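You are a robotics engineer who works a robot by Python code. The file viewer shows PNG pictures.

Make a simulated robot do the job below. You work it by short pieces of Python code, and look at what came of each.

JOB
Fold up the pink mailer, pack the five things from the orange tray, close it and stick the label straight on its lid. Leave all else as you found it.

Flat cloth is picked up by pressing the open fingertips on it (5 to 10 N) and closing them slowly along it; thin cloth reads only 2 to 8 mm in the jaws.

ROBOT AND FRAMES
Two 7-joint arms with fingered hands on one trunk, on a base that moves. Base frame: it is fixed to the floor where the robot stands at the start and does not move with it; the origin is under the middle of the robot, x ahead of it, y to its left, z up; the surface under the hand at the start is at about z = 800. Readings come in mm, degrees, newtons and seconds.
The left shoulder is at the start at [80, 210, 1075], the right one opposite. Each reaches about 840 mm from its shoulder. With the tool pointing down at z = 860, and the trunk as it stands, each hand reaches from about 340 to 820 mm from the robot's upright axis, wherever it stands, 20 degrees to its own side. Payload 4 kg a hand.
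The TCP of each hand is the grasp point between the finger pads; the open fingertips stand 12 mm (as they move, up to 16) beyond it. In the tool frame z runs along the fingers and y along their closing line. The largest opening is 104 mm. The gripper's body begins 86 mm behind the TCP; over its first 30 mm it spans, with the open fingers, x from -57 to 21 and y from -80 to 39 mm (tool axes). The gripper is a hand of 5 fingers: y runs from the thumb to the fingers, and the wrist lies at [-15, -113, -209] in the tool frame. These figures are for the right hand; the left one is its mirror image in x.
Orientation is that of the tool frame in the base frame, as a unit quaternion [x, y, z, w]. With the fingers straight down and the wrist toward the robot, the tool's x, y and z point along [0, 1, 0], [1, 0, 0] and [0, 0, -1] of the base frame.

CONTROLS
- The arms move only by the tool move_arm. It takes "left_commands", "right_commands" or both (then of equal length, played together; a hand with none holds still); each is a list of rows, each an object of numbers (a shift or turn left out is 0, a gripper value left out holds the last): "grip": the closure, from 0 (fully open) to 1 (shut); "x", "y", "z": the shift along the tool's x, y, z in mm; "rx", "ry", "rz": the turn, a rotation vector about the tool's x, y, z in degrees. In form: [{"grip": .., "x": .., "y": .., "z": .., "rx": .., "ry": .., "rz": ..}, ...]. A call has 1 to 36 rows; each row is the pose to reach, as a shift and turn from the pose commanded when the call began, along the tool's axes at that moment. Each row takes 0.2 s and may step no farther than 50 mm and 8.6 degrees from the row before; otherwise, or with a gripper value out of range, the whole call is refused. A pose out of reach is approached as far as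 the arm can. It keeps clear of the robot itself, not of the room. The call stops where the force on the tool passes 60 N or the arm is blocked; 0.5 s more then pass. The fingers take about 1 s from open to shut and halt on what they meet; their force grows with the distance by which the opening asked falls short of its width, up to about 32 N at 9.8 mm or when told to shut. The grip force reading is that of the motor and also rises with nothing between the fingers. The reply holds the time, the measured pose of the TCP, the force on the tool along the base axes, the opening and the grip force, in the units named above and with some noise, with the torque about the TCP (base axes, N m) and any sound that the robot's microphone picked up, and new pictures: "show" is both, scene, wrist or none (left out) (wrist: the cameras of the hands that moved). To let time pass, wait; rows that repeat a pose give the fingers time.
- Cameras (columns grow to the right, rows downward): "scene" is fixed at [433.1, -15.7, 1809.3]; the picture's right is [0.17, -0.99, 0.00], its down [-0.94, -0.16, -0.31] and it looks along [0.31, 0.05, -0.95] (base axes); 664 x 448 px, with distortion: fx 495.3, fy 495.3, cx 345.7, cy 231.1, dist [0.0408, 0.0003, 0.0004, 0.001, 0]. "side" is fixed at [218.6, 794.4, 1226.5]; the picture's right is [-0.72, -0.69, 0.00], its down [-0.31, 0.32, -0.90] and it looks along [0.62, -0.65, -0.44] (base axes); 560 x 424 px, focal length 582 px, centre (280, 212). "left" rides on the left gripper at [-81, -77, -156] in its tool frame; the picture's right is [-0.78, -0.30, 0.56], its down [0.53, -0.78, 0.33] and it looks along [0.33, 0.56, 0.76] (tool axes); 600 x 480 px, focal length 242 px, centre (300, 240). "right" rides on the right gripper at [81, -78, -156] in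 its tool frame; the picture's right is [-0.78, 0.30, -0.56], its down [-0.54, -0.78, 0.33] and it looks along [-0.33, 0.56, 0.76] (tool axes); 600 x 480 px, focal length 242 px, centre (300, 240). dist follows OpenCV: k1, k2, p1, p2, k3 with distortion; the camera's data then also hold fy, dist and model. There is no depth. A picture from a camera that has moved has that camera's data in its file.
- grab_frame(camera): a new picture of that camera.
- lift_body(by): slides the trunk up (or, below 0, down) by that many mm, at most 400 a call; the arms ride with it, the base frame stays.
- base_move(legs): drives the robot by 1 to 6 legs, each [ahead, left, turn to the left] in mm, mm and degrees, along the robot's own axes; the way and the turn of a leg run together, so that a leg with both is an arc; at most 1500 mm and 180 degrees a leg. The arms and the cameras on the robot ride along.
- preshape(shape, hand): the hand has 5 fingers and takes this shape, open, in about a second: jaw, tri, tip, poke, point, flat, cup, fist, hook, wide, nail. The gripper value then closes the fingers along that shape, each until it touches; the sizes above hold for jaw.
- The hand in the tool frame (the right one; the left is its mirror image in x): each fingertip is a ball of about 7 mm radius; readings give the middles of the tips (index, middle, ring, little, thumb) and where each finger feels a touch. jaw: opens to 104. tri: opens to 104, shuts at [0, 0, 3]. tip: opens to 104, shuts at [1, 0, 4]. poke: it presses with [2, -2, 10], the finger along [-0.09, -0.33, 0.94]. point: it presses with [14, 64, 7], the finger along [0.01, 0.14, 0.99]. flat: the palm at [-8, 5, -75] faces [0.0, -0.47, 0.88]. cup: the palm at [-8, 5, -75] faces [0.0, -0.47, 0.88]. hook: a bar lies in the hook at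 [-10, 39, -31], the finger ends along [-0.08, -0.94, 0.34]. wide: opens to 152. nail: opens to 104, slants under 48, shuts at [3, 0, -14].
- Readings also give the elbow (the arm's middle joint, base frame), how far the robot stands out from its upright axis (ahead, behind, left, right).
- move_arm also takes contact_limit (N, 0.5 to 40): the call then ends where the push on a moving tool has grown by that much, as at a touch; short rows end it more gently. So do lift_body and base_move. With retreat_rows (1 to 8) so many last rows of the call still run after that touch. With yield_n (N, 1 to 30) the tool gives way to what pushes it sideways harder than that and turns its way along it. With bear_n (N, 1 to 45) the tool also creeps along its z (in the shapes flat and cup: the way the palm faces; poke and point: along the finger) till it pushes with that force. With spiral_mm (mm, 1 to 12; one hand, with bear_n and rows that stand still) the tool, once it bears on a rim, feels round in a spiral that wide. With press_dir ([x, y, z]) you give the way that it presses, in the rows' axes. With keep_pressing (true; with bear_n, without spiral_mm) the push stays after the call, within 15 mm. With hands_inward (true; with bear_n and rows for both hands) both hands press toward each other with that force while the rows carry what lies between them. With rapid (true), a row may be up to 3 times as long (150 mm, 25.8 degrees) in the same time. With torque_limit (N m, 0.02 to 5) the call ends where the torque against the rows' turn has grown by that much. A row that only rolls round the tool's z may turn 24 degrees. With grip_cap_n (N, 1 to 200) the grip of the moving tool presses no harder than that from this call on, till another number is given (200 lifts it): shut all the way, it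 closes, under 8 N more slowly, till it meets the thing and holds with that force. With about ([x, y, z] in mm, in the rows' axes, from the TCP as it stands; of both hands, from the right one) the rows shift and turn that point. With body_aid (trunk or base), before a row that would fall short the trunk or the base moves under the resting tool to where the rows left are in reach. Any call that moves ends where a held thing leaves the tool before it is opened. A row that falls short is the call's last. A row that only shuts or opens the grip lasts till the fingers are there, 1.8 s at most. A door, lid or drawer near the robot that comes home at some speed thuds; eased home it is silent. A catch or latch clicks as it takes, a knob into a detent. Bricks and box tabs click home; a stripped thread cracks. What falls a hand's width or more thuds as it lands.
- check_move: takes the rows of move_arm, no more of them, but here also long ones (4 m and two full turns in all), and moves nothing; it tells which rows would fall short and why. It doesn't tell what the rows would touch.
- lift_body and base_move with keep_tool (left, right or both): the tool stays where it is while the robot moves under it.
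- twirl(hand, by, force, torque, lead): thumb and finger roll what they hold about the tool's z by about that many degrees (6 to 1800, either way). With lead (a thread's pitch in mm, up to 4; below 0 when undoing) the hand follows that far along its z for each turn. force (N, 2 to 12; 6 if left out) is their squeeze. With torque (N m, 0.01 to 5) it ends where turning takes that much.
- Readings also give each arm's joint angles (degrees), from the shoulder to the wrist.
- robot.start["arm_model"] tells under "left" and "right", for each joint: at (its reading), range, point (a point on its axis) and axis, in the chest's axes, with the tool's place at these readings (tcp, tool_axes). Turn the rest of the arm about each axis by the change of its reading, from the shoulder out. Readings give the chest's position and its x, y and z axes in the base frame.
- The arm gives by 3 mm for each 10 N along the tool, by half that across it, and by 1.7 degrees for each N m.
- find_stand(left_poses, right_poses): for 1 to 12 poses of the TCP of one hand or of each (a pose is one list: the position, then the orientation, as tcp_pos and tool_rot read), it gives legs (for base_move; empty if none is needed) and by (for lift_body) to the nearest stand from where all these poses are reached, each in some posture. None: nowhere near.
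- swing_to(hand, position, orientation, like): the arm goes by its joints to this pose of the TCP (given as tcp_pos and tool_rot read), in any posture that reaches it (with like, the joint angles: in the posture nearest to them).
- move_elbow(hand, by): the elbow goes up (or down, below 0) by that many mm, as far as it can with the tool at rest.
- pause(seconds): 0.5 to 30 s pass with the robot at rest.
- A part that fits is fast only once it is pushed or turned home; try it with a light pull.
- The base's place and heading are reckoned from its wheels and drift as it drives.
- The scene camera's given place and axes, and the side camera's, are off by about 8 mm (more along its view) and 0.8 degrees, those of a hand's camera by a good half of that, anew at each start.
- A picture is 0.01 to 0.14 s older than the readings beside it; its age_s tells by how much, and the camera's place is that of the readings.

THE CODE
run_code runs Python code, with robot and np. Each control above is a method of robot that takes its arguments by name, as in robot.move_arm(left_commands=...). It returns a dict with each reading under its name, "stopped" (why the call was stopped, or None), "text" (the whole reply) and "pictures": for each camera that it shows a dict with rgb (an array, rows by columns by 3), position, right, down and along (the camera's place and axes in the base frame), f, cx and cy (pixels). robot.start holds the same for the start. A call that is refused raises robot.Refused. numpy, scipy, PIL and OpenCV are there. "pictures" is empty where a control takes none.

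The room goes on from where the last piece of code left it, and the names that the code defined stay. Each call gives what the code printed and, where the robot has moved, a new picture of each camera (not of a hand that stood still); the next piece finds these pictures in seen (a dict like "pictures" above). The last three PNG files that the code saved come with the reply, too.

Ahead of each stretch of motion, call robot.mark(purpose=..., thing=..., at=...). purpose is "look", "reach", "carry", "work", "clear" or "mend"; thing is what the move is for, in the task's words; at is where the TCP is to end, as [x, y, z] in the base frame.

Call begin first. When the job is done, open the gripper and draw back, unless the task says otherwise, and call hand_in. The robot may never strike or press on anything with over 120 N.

Request:
begin()

```text
The code runs in /workdir/runs/start0.
time: 0.0
left_tcp_pos: [416.1, 408.6, 985.9]
left_tool_rot: [0.707, 0.707, -0.001, 0.0]
left_force: [0.1, 0.1, -0.1]
left_ft_torque: [-0.03, 0.01, 0.02]
left_finger_gap: 103.8
left_grasp_force: 0.1
left_shape: jaw
left_fingertips: [[-5.7, 57.6, 3.1], [10.9, 58.6, 3.7], [27.5, 60.3, 0.2], [43.5, 57.6, -19.0], [0.0, -59.2, 1.7]]
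left_joint angles: [67.4, 63.8, -27.6, 105.9, 59.4, -115.4, 3.3]
left_elbow: [172.6, 459.2, 924.8]
right_tcp_pos: [558.9, 27.0, 1015.2]
right_tool_rot: [0.708, 0.707, -0.001, 0.0]
right_force: [-0.6, 1.1, -1.2]
right_ft_torque: [0.01, 0.0, -0.01]
right_finger_gap: 103.5
right_grasp_force: 0.0
right_shape: jaw
right_fingertips: [[6.3, 58.6, 2.8], [-11.7, 59.6, 5.0], [-27.3, 58.8, 0.4], [-42.6, 57.3, -19.2], [0.5, -59.0, 1.9]]
right_joint angles: [-15.6, 75.3, -24.6, 75.1, 7.1, -114.7, 34.4]
right_elbow: [355.1, -140.2, 983.0]
trunk travel left (down, up): [-450.0, 390.0]
robot x, y, heading: [-0.6, 0.5, -0.2]
stands out: [636.0, 270.0, 525.0, 288.0]
chest position: [1.8, 2.2, 1074.1]
chest axes: [[1.0, 0.0, -0.0026], [0.0, 1.0, -0.0015], [0.0026, 0.0015, 1.0]]
at 0 s; pictures: scene, right, left, side
```

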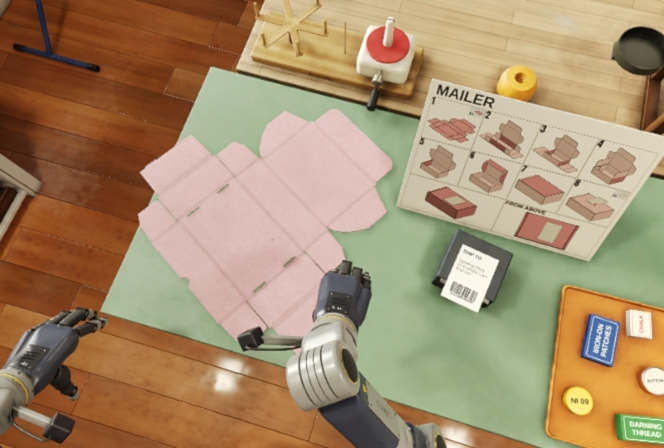

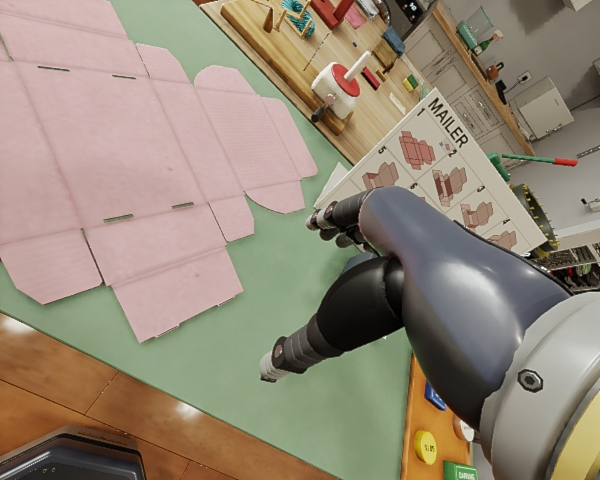

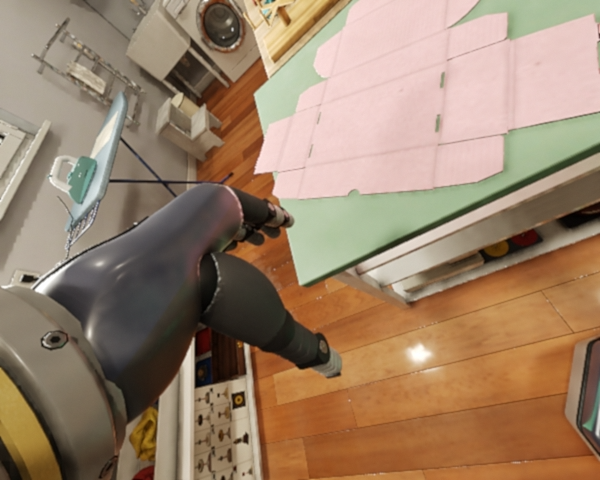

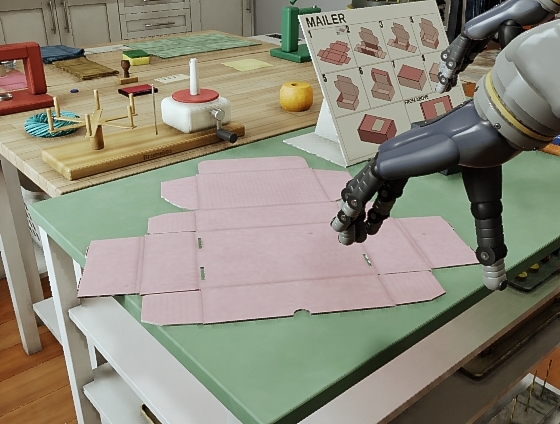

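```python
import numpy as np, cv2, json
from PIL import Image
print(robot.start.keys())
print({k:v for k,v in robot.start.items() if k not in ('pictures','text')})
P0=robot.start['pictures']
for k,p in P0.items():
    print(k,{a:b for a,b in p.items() if a!='rgb'})
def save(img,name,scale=1,box=None):
    if box is not None:
        img=img[box[1]:box[3],box[0]:box[2]]
    im=cv2.resize(img,None,fx=scale,fy=scale,interpolation=cv2.INTER_CUBIC)
    Image.fromarray(im).save(name)
save(P0['scene']['rgb'],'a.png',5,(390,60,664,280))
save(P0['scene']['rgb'],'b.png',4,(110,80,410,360))
save(P0['scene']['rgb'],'c.png',5,(410,210,664,448))
```

```text
dict_keys(['stopped', 'text', 'time', 'left_tcp_pos', 'left_tool_rot', 'left_force', 'left_ft_torque', 'left_finger_gap', 'left_grasp_force', 'left_shape', 'left_fingertips', 'left_joint angles', 'left_elbow', 'right_tcp_pos', 'right_tool_rot', 'right_force', 'right_ft_torque', 'right_finger_gap', 'right_grasp_force', 'right_shape', 'right_fingertips', 'right_joint angles', 'right_elbow', 'trunk travel left (down, up)', 'robot x, y, heading', 'stands out', 'chest position', 'chest axes', 'pictures', 'arm_model'])
{'stopped': None, 'time': 0.0, 'left_tcp_pos': [416.1, 408.6, 985.9], 'left_tool_rot': [0.707, 0.707, -0.001, 0.0], 'left_force': [0.1, 0.1, -0.1], 'left_ft_torque': [-0.03, 0.01, 0.02], 'left_finger_gap': 103.8, 'left_grasp_force': 0.1, 'left_shape': 'jaw', 'left_fingertips': [[-5.7, 57.6, 3.1], [10.9, 58.6, 3.7], [27.5, 60.3, 0.2], [43.5, 57.6, -19.0], [0.0, -59.2, 1.7]], 'left_joint angles': [67.4, 63.8, -27.6, 105.9, 59.4, -115.4, 3.3], 'left_elbow': [172.6, 459.2, 924.8], 'right_tcp_pos': [558.9, 27.0, 1015.2], 'right_tool_rot': [0.708, 0.707, -0.001, 0.0], 'right_force': [-0.6, 1.1, -1.2], 'right_ft_torque': [0.01,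 0.0, -0.01], 'right_finger_gap': 103.5, 'right_grasp_force': 0.0, 'right_shape': 'jaw', 'right_fingertips': [[6.3, 58.6, 2.8], [-11.7, 59.6, 5.0], [-27.3, 58.8, 0.4], [-42.6, 57.3, -19.2], [0.5, -59.0, 1.9]], 'right_joint angles': [-15.6, 75.3, -24.6, 75.1, 7.1, -114.7, 34.4], 'right_elbow': [355.1, -140.2, 983.0], 'trunk travel left (down, up)': [-450.0, 390.0], 'robot x, y, heading': [-0.6, 0.5, -0.2], 'stands out': [636.0, 270.0, 525.0, 288.0], 'chest position': [1.8, 2.2, 1074.1], 'chest axes': [[1.0, 0.0, -0.0026], [0.0, 1.0, -0.0015], [0.0026, 0.0015, 1.0]], 'arm_model': {'left': {'at': [67.4, 63.81, -27.62, 105.92, 59.37, -115.38, 3.25], 'range': [[-107.0, 107.0], [-66.0, 124.0], [-147.0, 147.0], [2.0, 147.0], [-164.0, 164.0], [-115.0, 115.0], [-172.0, 172.0]], 'point': [[77.0, 208.3, 70.6], [77.2, 208.4, 0.6], [108.3, 283.0, -38.9], [169.5, 453.5, -147.1], [203.7, 431.5, -57.9], [297.4, 420.7, 123.0], [339.7, 420.8, 67.3]], 'axis': [[-0.0026, -0.0015, 1.0], [0.9232, -0.3844, 0.0019], [-0.3461, -0.8291, 0.4392], [0.7404, -0.5288, -0.4149], [-0.4592, 0.0528, -0.8867], [-0.0451, -0.9983, -0.0361], [-0.6047, -0.0014, 0.7965]], 'slides': [False, False, False, False, False, False, False], 'tcp': [411.6, 406.1, -85.8], 'tool_axes': [[-0.0001, 1.0, 0.0017], [1.0, 0.0001, 0.0036], [0.0036, 0.0017, -1.0]]}, 'right': {'at': [-15.59, 75.32, -24.59, 75.1, 7.13, -114.65, 34.44], 'range': [[-107.0, 107.0], [-66.0, 124.0], [-147.0, 147.0], [2.0, 147.0], [-164.0, 164.0], [-115.0, 115.0], [-172.0, 172.0]], 'point': [[77.0, -211.7, 70.0], [77.2, -211.6, 0.0], [161.1, -188.2, -22.6], [354.7, -142.7, -92.8], [370.3, -96.2, -7.9], [440.5, 8.4, 152.6], [482.8, 8.6, 96.8]], 'axis': [[0.0026, 0.0015, -1.0], [0.2687, -0.9632, -0.0007], [0.9324, 0.2603, -0.2506], [0.3449, -0.8481, 0.4021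], [0.3439, 0.5128, 0.7866], [0.4506, -0.8251, 0.3409], [0.6053, 0.0017, -0.796]], 'slides': [False, False, False, False, False, False, False], 'tcp': [554.8, 23.9, -56.1], 'tool_axes': [[-0.0005, 1.0, 0.0018], [1.0, 0.0005, 0.0044], [0.0044, 0.0018, -1.0]]}}}
scene {'position': array([ 433.1,  -15.7, 1809.3]), 'right': array([ 0.1709, -0.9853,  0.    ]), 'down': array([-0.9354, -0.1622, -0.314 ]), 'along': array([ 0.3094,  0.0537, -0.9494]), 'f': 495.3, 'cx': 345.7, 'cy': 231.1, 'fy': 495.3, 'dist': array([0.0408, 0.0003, 0.0004, 0.001 , 0.    ]), 'model': 'radial', 'age_s': 0.036}
right {'position': array([ 482.6,  109.3, 1171.7]), 'right': array([ 0.2971, -0.7758,  0.5566]), 'down': array([-0.7764, -0.5357, -0.3322]), 'along': array([ 0.5559, -0.3336, -0.7614]), 'f': 241.7, 'cx': 300.0, 'cy': 240.0, 'age_s': 0.033}
left {'position': array([ 340.1,  327.8, 1141.6]), 'right': array([-0.2972, -0.7778, -0.5537]), 'down': array([-0.7777,  0.5336, -0.3321]), 'along': array([ 0.5538,  0.332 , -0.7636]), 'f': 241.7, 'cx': 300.0, 'cy': 240.0, 'age_s': 0.035}
side {'position': array([ 218.6,  794.4, 1226.5]), 'right': array([-0.7235, -0.6903,  0.    ]), 'down': array([-0.307 ,  0.3217, -0.8957]), 'along': array([ 0.6183, -0.648 , -0.4447]), 'f': 582.5, 'cx': 280.0, 'cy': 212.0, 'age_s': 0.036}
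at 0 s; pictures: a.png, b.png, c.png
```

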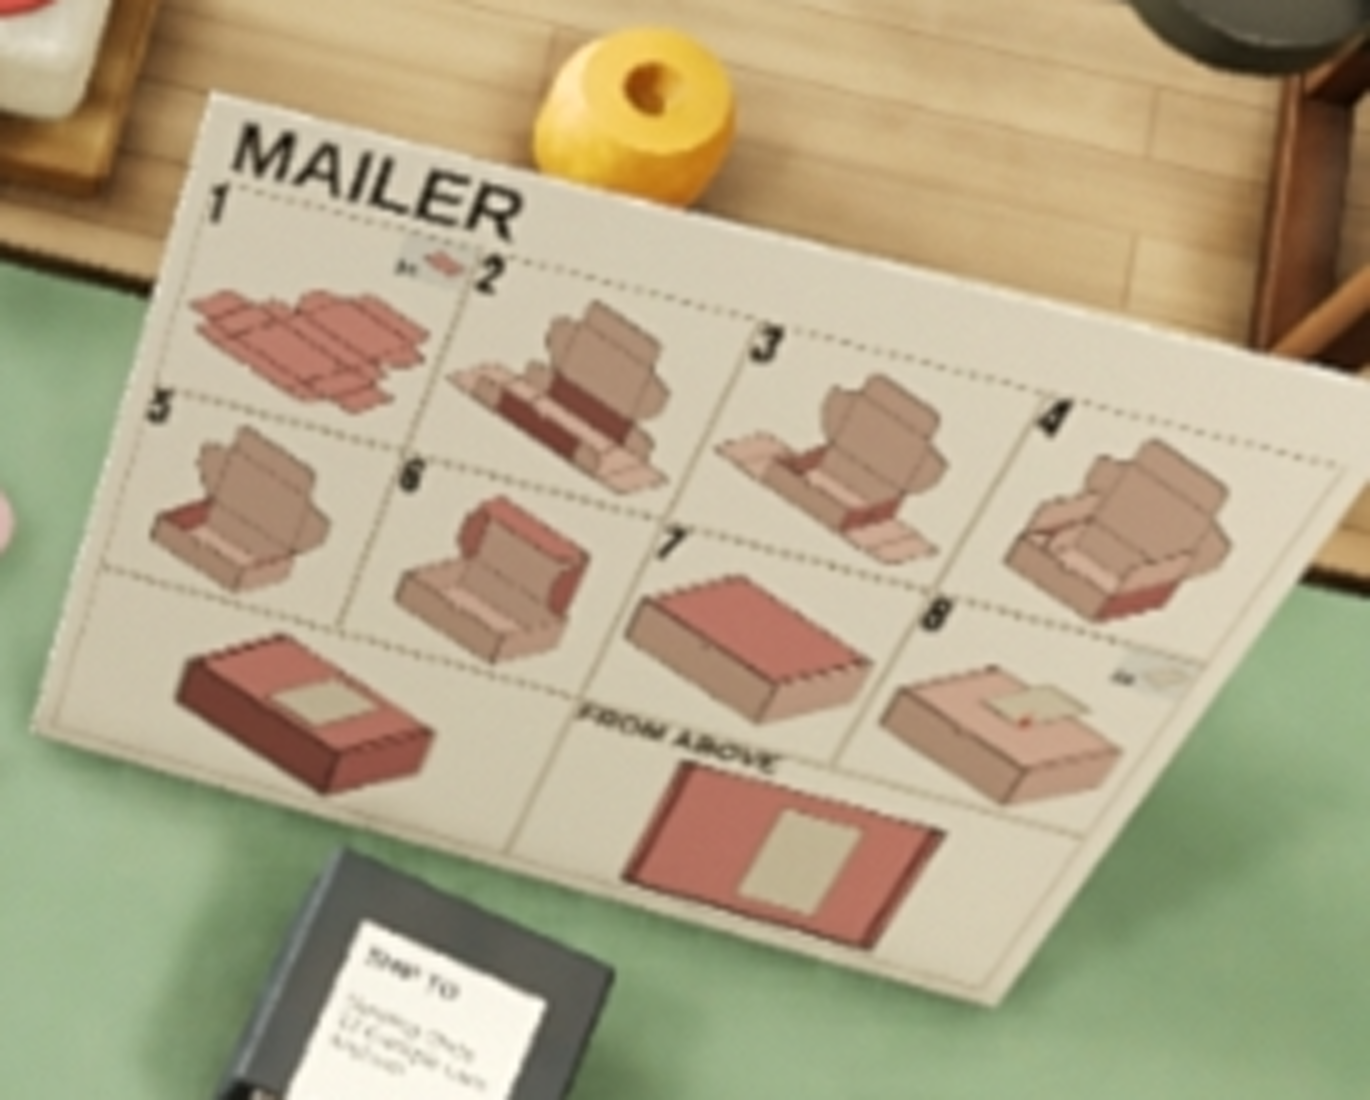

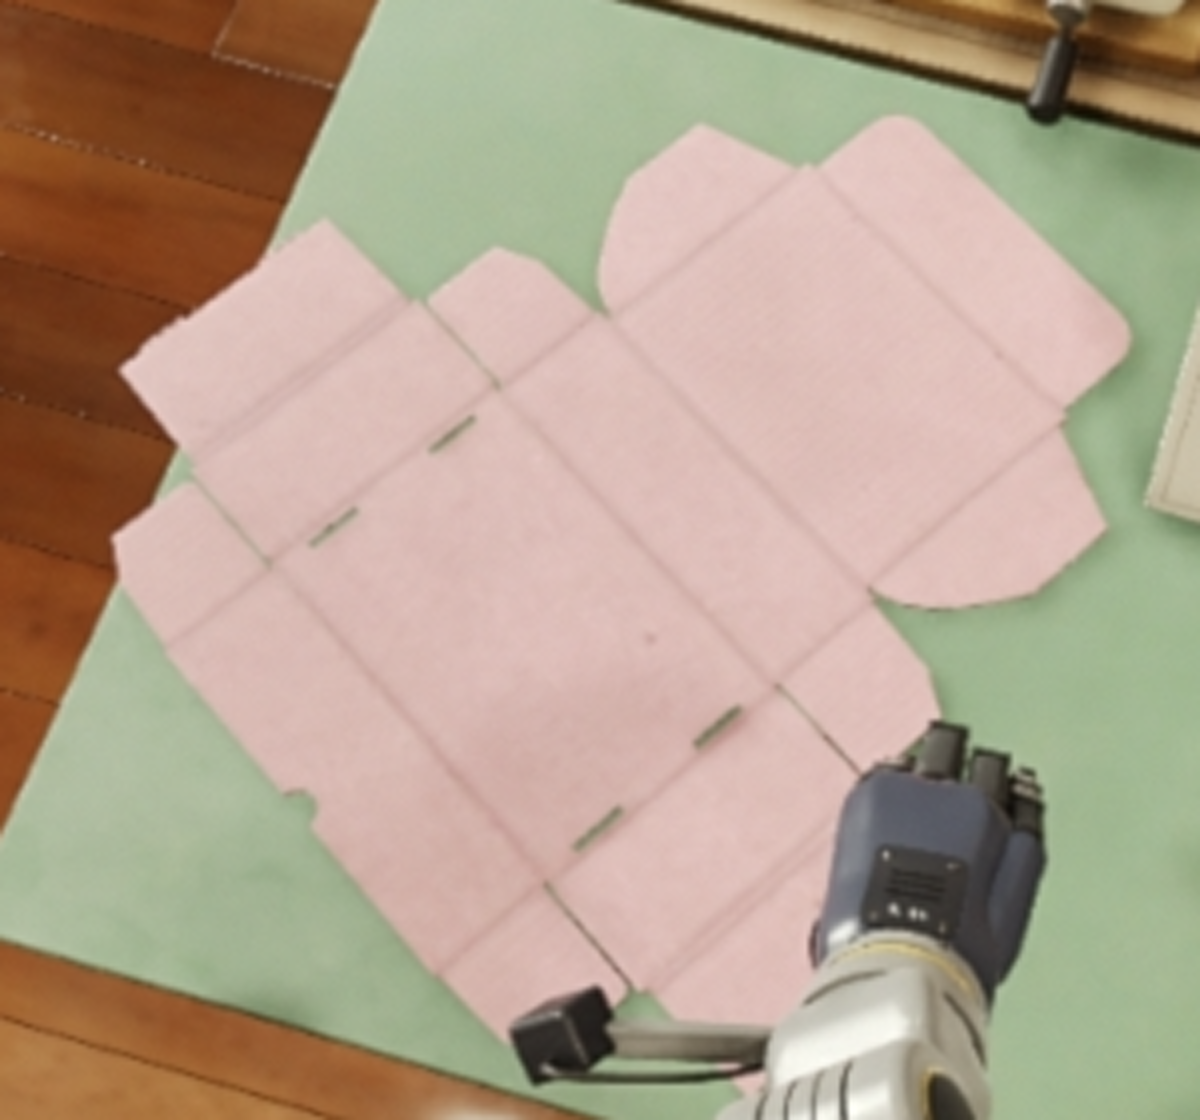

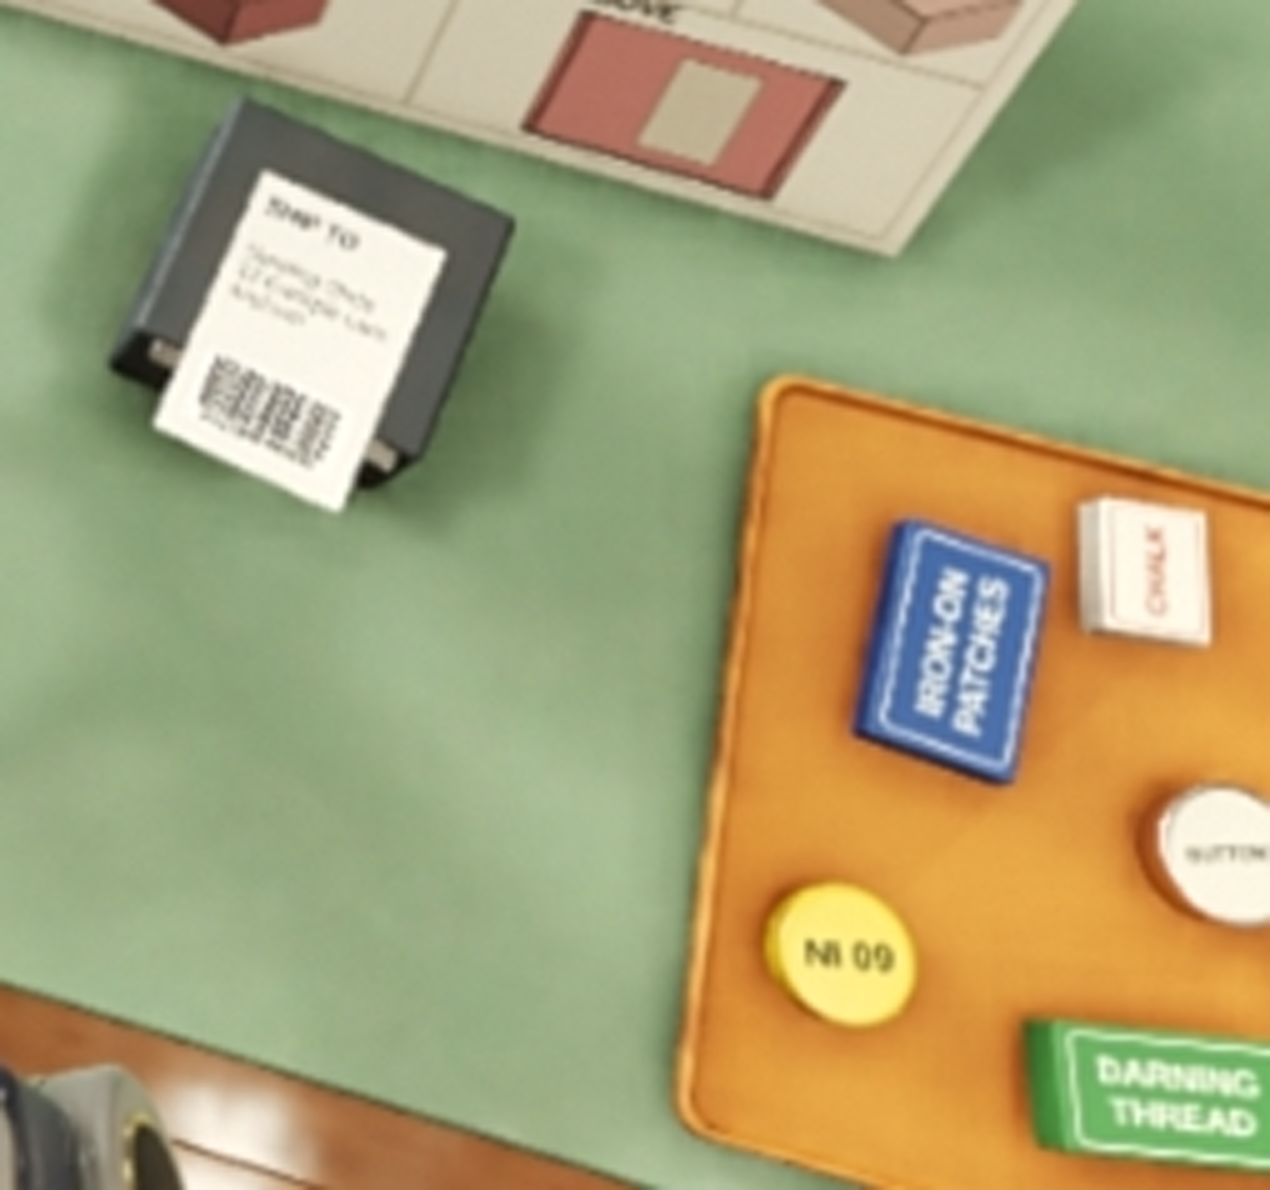

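```python
def grab(cam,n=6):
    acc=None
    for i in range(n):
        r=robot.grab_frame(camera=cam)
        p=r['pictures'][cam]
        acc=p['rgb'].astype(float) if acc is None else acc+p['rgb']
    p=dict(p); p['rgb']=np.clip(acc/n,0,255).astype(np.uint8)
    return p
S0={c:grab(c) for c in ['scene','side','left','right']}
r=robot.grab_frame(camera='scene'); print(r['text'])
save(S0['side']['rgb'],'a.png',7,(290,0,470,170))
save(S0['side']['rgb'],'b.png',3,(60,130,500,350))
save(S0['right']['rgb'],'c.png',3,(0,0,400,370))
```

```text
taken
at 0 s; pictures: a.png, b.png, c.png
```

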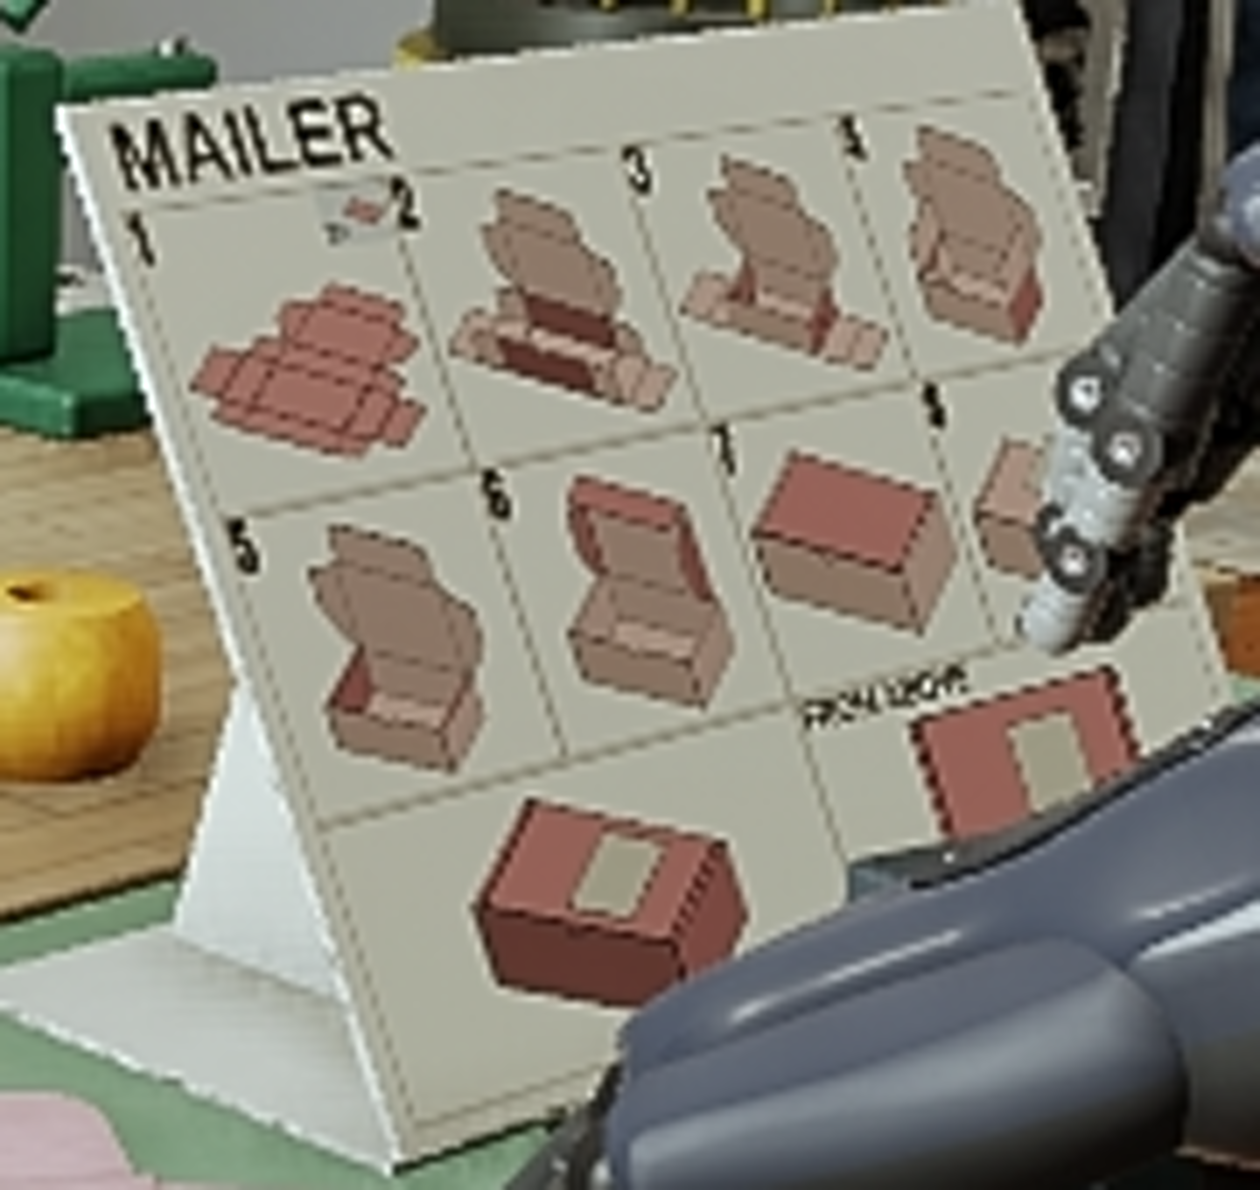

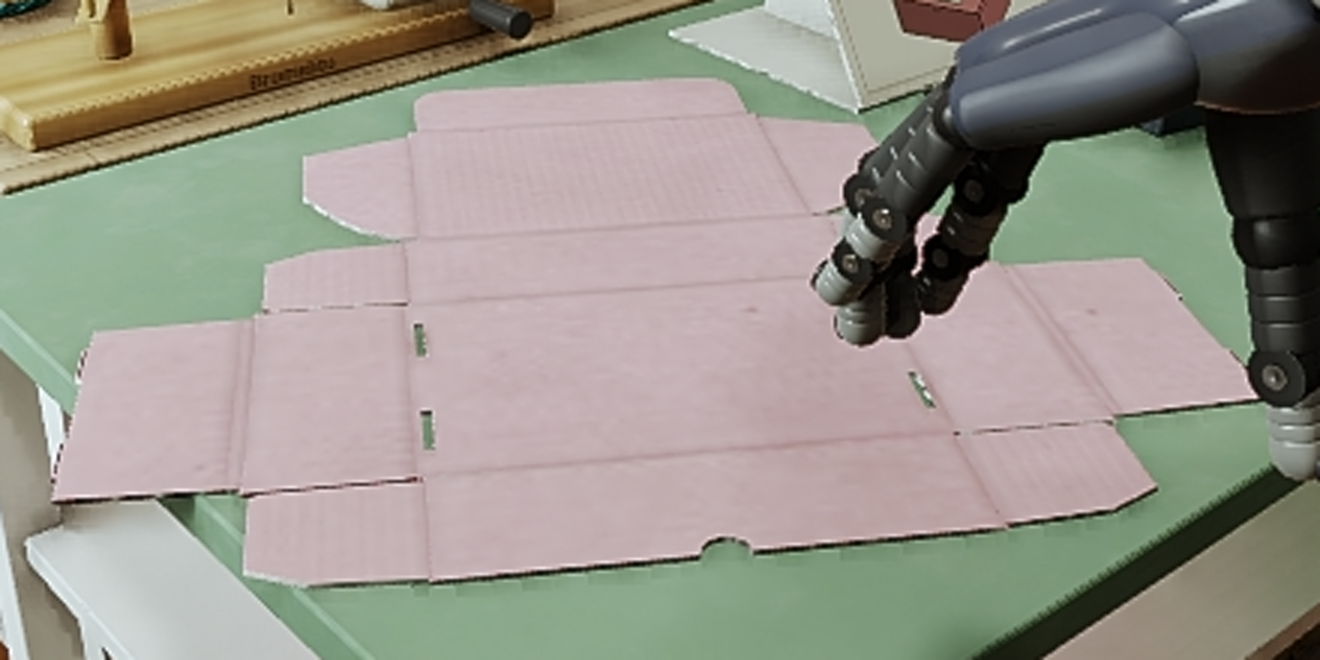

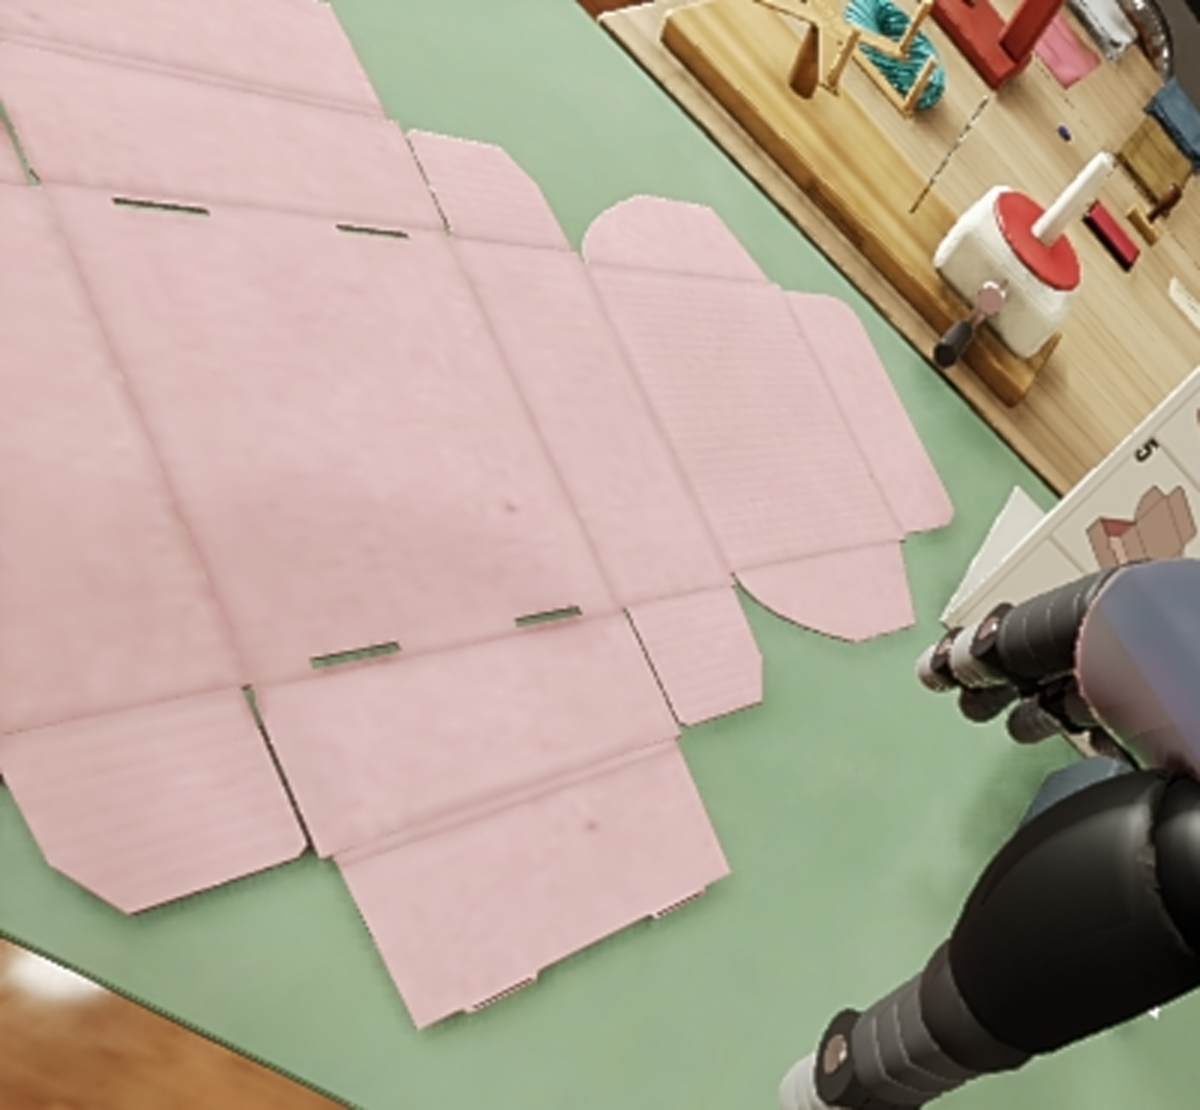

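```python
from scipy.spatial.transform import Rotation as Rot
def proj(p,X):
    X=np.asarray(X,float); d=X-np.asarray(p['position'])
    z=d@p['along']; x=d@p['right']/z; y=d@p['down']/z
    if 'dist' in p and p['dist'] is not None:
        k1,k2,p1,p2,k3=p['dist']; r2=x*x+y*y
        rad=1+k1*r2+k2*r2**2+k3*r2**3
        x,y=x*rad+2*p1*x*y+p2*(r2+2*x*x), y*rad+p1*(r2+2*y*y)+2*p2*x*y
    return np.stack([p['cx']+p['f']*x,p['cy']+p.get('fy',p['f'])*y],-1)
def ray(p,u,v):
    x=(u-p['cx'])/p['f']; y=(v-p['cy'])/p.get('fy',p['f'])
    if 'dist' in p and p['dist'] is not None:
        k1,k2,p1,p2,k3=p['dist']; x0,y0=x,y
        for i in range(10):
            r2=x*x+y*y; rad=1+k1*r2+k2*r2**2+k3*r2**3
            x=(x0-2*p1*x*y-p2*(r2+2*x*x))/rad; y=(y0-p1*(r2+2*y*y)-2*p2*x*y)/rad
    d=np.asarray(p['along'])+x*np.asarray(p['right'])+y*np.asarray(p['down'])
    return d/np.linalg.norm(d)
def hit(p,u,v,z=800):
    d=ray(p,u,v); o=np.asarray(p['position']); return o+d*(z-o[2])/d[2]
def tri(obs):
    A=np.zeros((3,3)); b=np.zeros(3)
    for p,u,v in obs:
        d=ray(p,u,v); M=np.eye(3)-np.outer(d,d); A+=M; b+=M@p['position']
    X=np.linalg.solve(A,b)
    return X,[np.round(proj(p,X)-[u,v],1) for p,u,v in obs]
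def ortho(p,x0,x1,y0,y1,z=800,s=1.5,grid=50,org=(0,0),ang=0):
    # image: up = +x, left = +y (in frame org/ang)
    xs=x1-np.arange(int((x1-x0)*s))/s; ys=y1-np.arange(int((y1-y0)*s))/s
    X,Y=np.meshgrid(xs,ys,indexing='ij')
    c,sn=np.cos(np.radians(ang)),np.sin(np.radians(ang))
    Pn=np.stack([org[0]+c*X-sn*Y,org[1]+sn*X+c*Y,np.full_like(X,z)],-1)
    uv=proj(p,Pn).astype(np.float32)
    im=cv2.remap(p['rgb'],uv[...,0],uv[...,1],cv2.INTER_CUBIC)
    im[((Pn-p['position'])@p['along'])<=0]=0
    if grid:
        ov=im.copy()
        for x in np.arange(np.ceil(x0/grid)*grid,x1,grid):
            r=int(round((x1-x)*s)); cv2.line(ov,(0,r),(im.shape[1],r),(0,0,255),1)
        for y in np.arange(np.ceil(y0/grid)*grid,y1,grid):
            r=int(round((y1-y)*s)); cv2.line(ov,(r,0),(r,im.shape[0]),(0,0,255),1)
        im=cv2.addWeighted(ov,0.3,im,0.7,0)
        for x in np.arange(np.ceil(x0/grid)*grid,x1,grid):
            cv2.putText(im,str(int(x)),(2,int((x1-x)*s)-2),cv2.FONT_HERSHEY_SIMPLEX,0.45,(0,0,160),1)
        for y in np.arange(np.ceil(y0/grid)*grid,y1,grid):
            cv2.putText(im,str(int(y)),(int((y1-y)*s)+2,12),cv2.FONT_HERSHEY_SIMPLEX,0.45,(0,0,160),1)
    return im
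save(ortho(S0['scene'],350,1150,-750,600,s=1.1),'a.png')
save(ortho(S0['right'],400,1100,-100,600,s=1.5),'b.png')
save(ortho(S0['left'],400,1100,-100,600,s=1.5),'c.png')
```

```text
at 0 s; pictures: a.png, b.png, c.png
```

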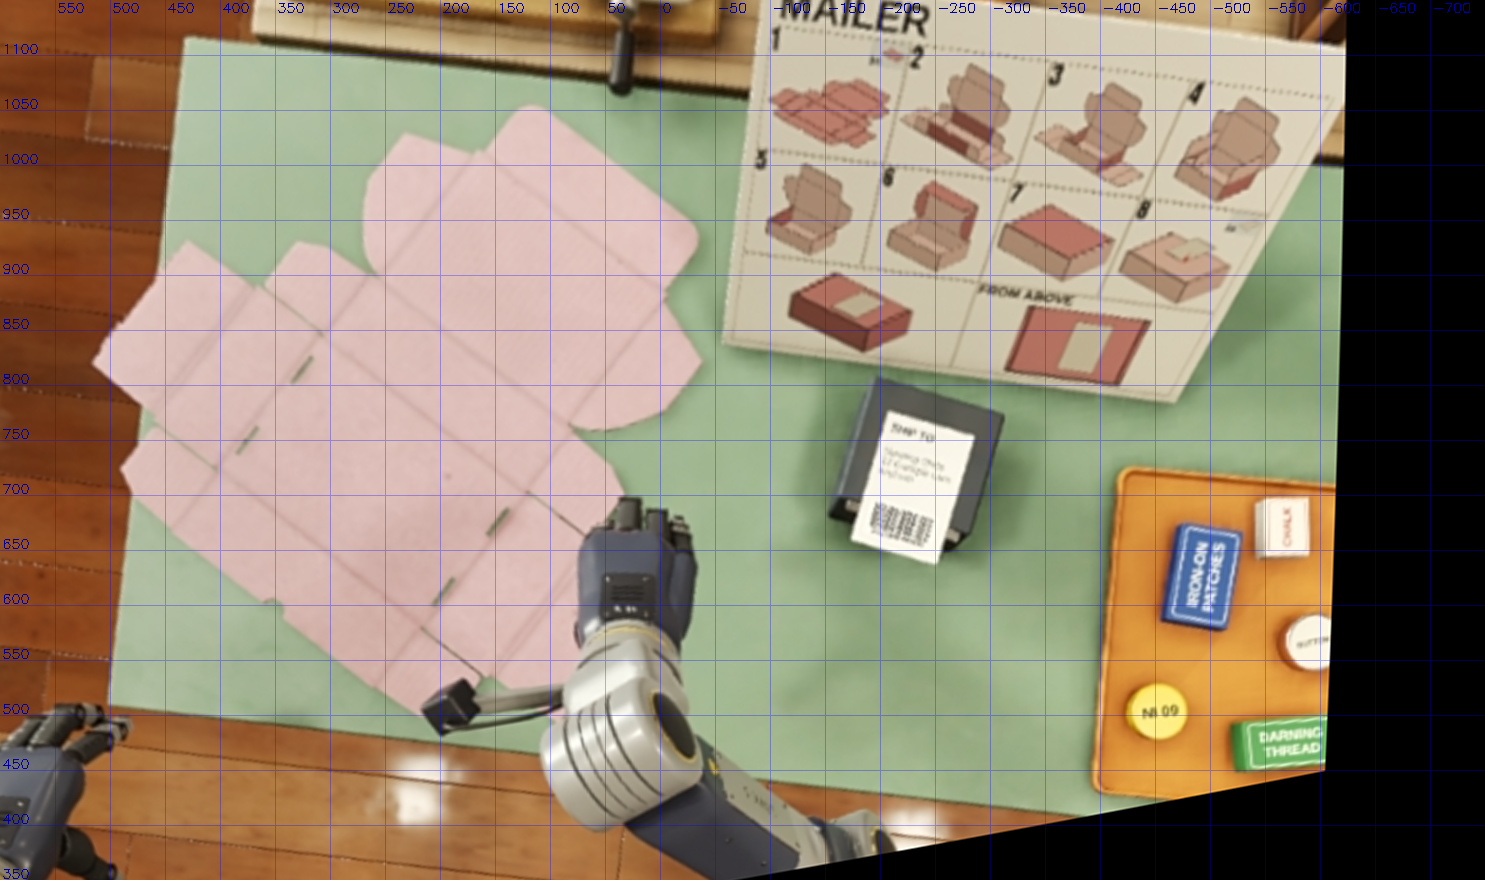

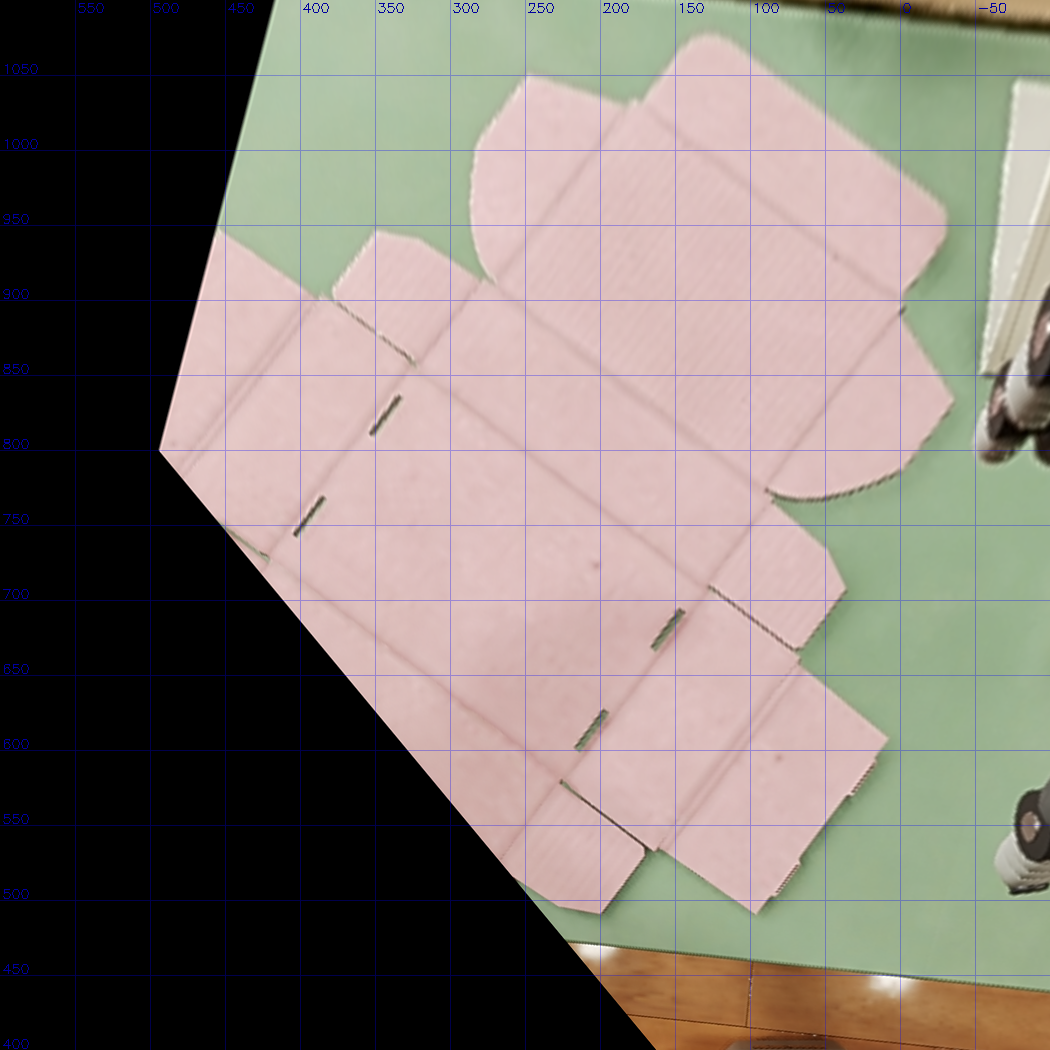

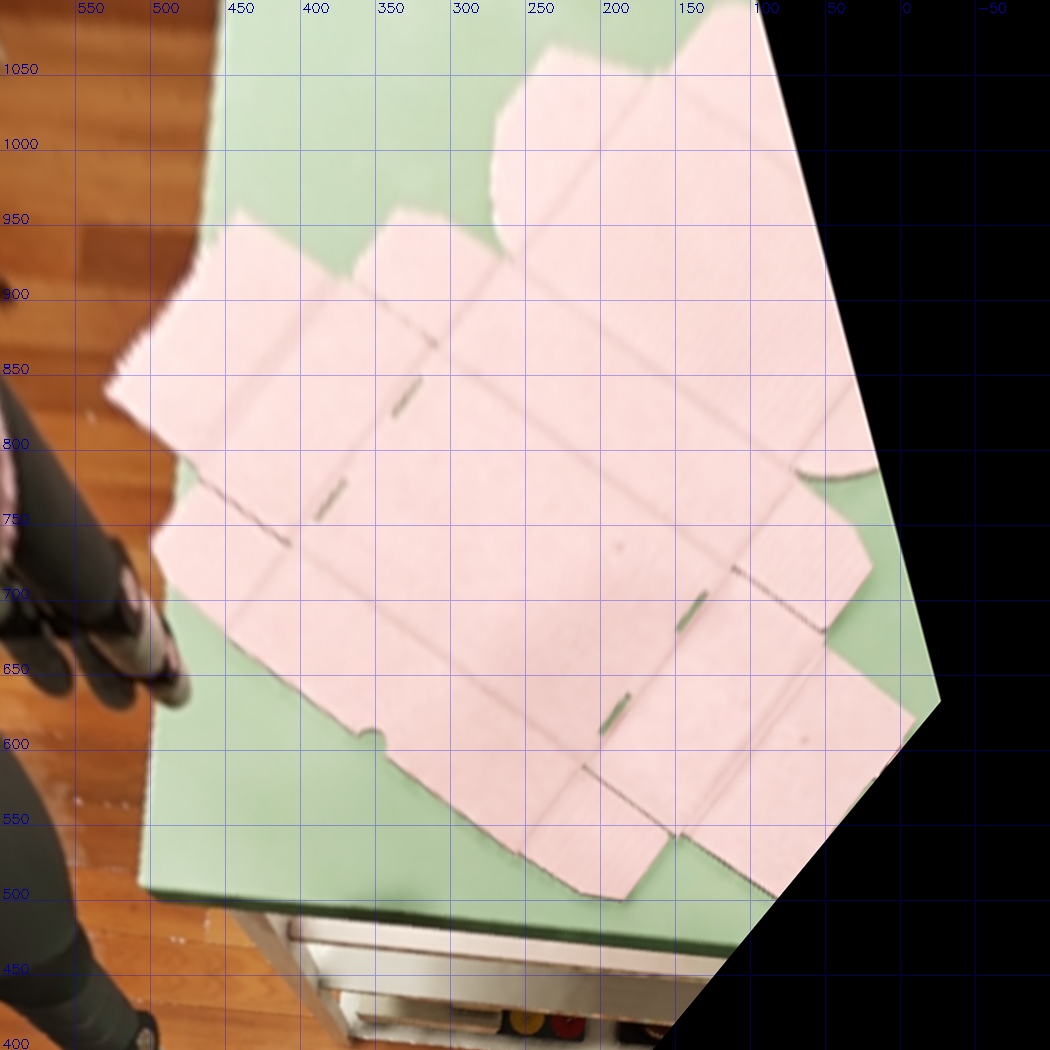

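```python
def unz(X,Y,box,s): return (box[0]+(X+0.5)/s-0.5, box[1]+(Y+0.5)/s-0.5)
obs={}
def add(cam,d,f):
    for k,v in d.items(): obs.setdefault(k,{})[cam]=np.array(f(*v))
add('scene',dict(sLF=(334,527),sLB=(452,434),sRB=(718,726),sRF=(597,829),iLF=(120,370),iLB=(326,218),FL=(271,564),BL=(499,386),BR=(777,686),FR=(545,882),wR=(1108,524),wL=(700,123),spot=(650,638),eLF=(113,538),eLB=(497,246),nL=(283,793),nR=(313,823),lidR=(1066,415),lidL=(808,165),hR=(868,588)),lambda X,Y:unz(X,Y,(110,80),4))
add('right',dict(sLF=(161,205),sLB=(372,231),sRB=(548,616),sRF=(355,654),FL=(35,182),BL=(450,233),BR=(626,609),FR=(247,686),wR=(914,624),wL=(712,208),spot=(510,507),spot2=(591,825),iRF=(420,1029),iRB=(731,874),eLB=(499,146),eRB=(762,701),eRF=(130,912),lidR=(903,540),lidL=(779,286),hR=(734,573)),lambda X,Y:unz(X,Y,(0,0),3))
add('side',dict(sLF=(428,429),sLB=(421,339),sRF=(922,389),FL=(420,478),BL=(408,303),FR=(956,434),iLF=(54,499),iLB=(94,332),wL=(304,157),wR=(866,123),spot=(751,309),spot2=(1091,312),iRB=(1141,258),eLF=(244,570),eLB=(265,265),eRF=(1156,487),nL=(701,554),nR=(751,550),lidL=(409,132),lidR=(756,114)),lambda X,Y:unz(X,Y,(60,130),3))
add('left',dict(sLF=(331,500),sLB=(407,397),sRB=(692,611),sRF=(615,714),spot=(619,546),spot2=(804,740),FL=(290,545),BL=(437,345),BR=(733,567),FR=(583,766),wL=(553,45),iLF=(104,390),iLB=(240,206),iRB=(916,719),eLF=(151,546),eLB=(397,206),eRB=(873,565),eRF=(625,899),nL=(357,733),nR=(386,756),hR=(796,472)),lambda X,Y:proj(S0['left'],[1100-Y/1.5,600-X/1.5,800]))
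from scipy.optimize import least_squares
cams=['scene','side','left','right']
def adj(p,d):
    q=dict(p); R=Rot.from_rotvec(np.radians(d[3:6])).as_matrix()
    q['position']=np.asarray(p['position'])+d[:3]
    for k in ('right','down','along'): q[k]=R@np.asarray(p[k])
    return q
keys=list(obs)
X0=np.array([tri([(S0[c],*uv) for c,uv in obs[k].items()])[0] for k in keys])
def res(x):
    D=x[:24].reshape(4,6); X=x[24:].reshape(-1,3); r=[]
    C={c:adj(S0[c],D[i]) for i,c in enumerate(cams)}
    for k,Xk in zip(keys,X):
        for c,uv in obs[k].items(): r+=list((proj(C[c],Xk)-uv)/0.5)
    for i,c in enumerate(cams):
        sp,sa=(6,0.6) if i<2 else (3,0.4)
        r+=list(D[i,:3]/sp)+list(D[i,3:]/sa)
    zb=[X[keys.index(k),2] for k in ['sLF','sLB','sRB','sRF','FL','BL','BR','FR','spot']]
    r+=list((np.array(zb)-np.mean(zb))/0.3)
    return np.array(r)
sol=least_squares(res,np.r_[np.zeros(24),X0.ravel()])
D=sol.x[:24].reshape(4,6); X=sol.x[24:].reshape(-1,3)
np.set_printoptions(precision=1,suppress=True,linewidth=160)
print(np.round(D,2), np.sqrt(np.mean(sol.fun**2)))
for k,a,b in zip(keys,X,X0): print(k,a,b,len(obs[k]))
save(S0['side']['rgb'],'a.png',6,(60,215,300,335))
save(S0['left']['rgb'],'b.png',4,(250,0,600,210))
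save(S0['right']['rgb'],'c.png',6,(0,160,330,360))
```

```text
[[ -6.8  -4.2   6.6   0.4  -0.3   0.7]
 [  4.8 -10.7   3.4  -0.2   0.6  -0.1]
 [  0.2   3.4  -0.9   0.1   0.5  -0.1]
 [  0.3   0.3  -1.6  -0.3   0.2   0.2]] 0.5305987989623039
sLF [742.2 380.1 813.3] [751.  380.9 807.6] 4
sLB [806.2 331.6 813.3] [815.4 331.6 808.3] 4
sRB [671.3 151.8 813.2] [671.8 148.9 818.4] 3
sRF [606.6 200.5 813.3] [612.5 199.5 807.5] 4
iLF [810.2 521.6 813.8] [825.  523.4 803.4] 3
iLB [923.9 436.6 813.2] [938.1 436.  805.5] 3
FL [715.3 406.3 813.1] [724.1 407.9 806.7] 4
BL [839.2 312.7 813.2] [848.5 312.5 808.6] 4
BR [699.  125.5 813.2] [699.1 122.7 818.4] 3
FR [574.5 220.  813.1] [580.4 219.3 806.1] 4
wR [817.7 -31.3 814.6] [826.2 -34.9 805.6] 3
wL [1023.8  240.1  813. ] [1033.4  238.8  810.3] 4
spot [712.3 197.8 813.2] [719.5 196.4 808. ] 4
eLF [714.9 494.4 813.2] [728.5 495.8 801. ] 3
eLB [924.3 337.6 812.9] [934.3 337.4 808.9] 4
nL [595.1 363.9 813.9] [606.1 362.5 801.2] 3
nR [583.8 345.7 811.3] [594.2 343.9 798.3] 3
lidR [878.6   1.5 812.6] [887.8  -1.7 804.2] 3
lidL [1008.2  173.4  813. ] [1018.8  172.2  806.1] 3
hR [758.6  87.9 815.1] [758.9  85.4 819.8] 3
spot2 [590.1  80.9 813.3] [595.5  79.7 808.4] 3
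iRF [ 382.6  320.6 6136.5] [ 483.9  107.2 1114.8] 1
iRB [602.7  10.  813.1] [608.2   7.5 808.2] 3
eRB [698.9  37.8 813.4] [693.1  41.3 825.9] 2
eRF [490.4 194.  812.6] [494.2 194.6 807.2] 3
at 0 s; pictures: a.png, b.png, c.png
```

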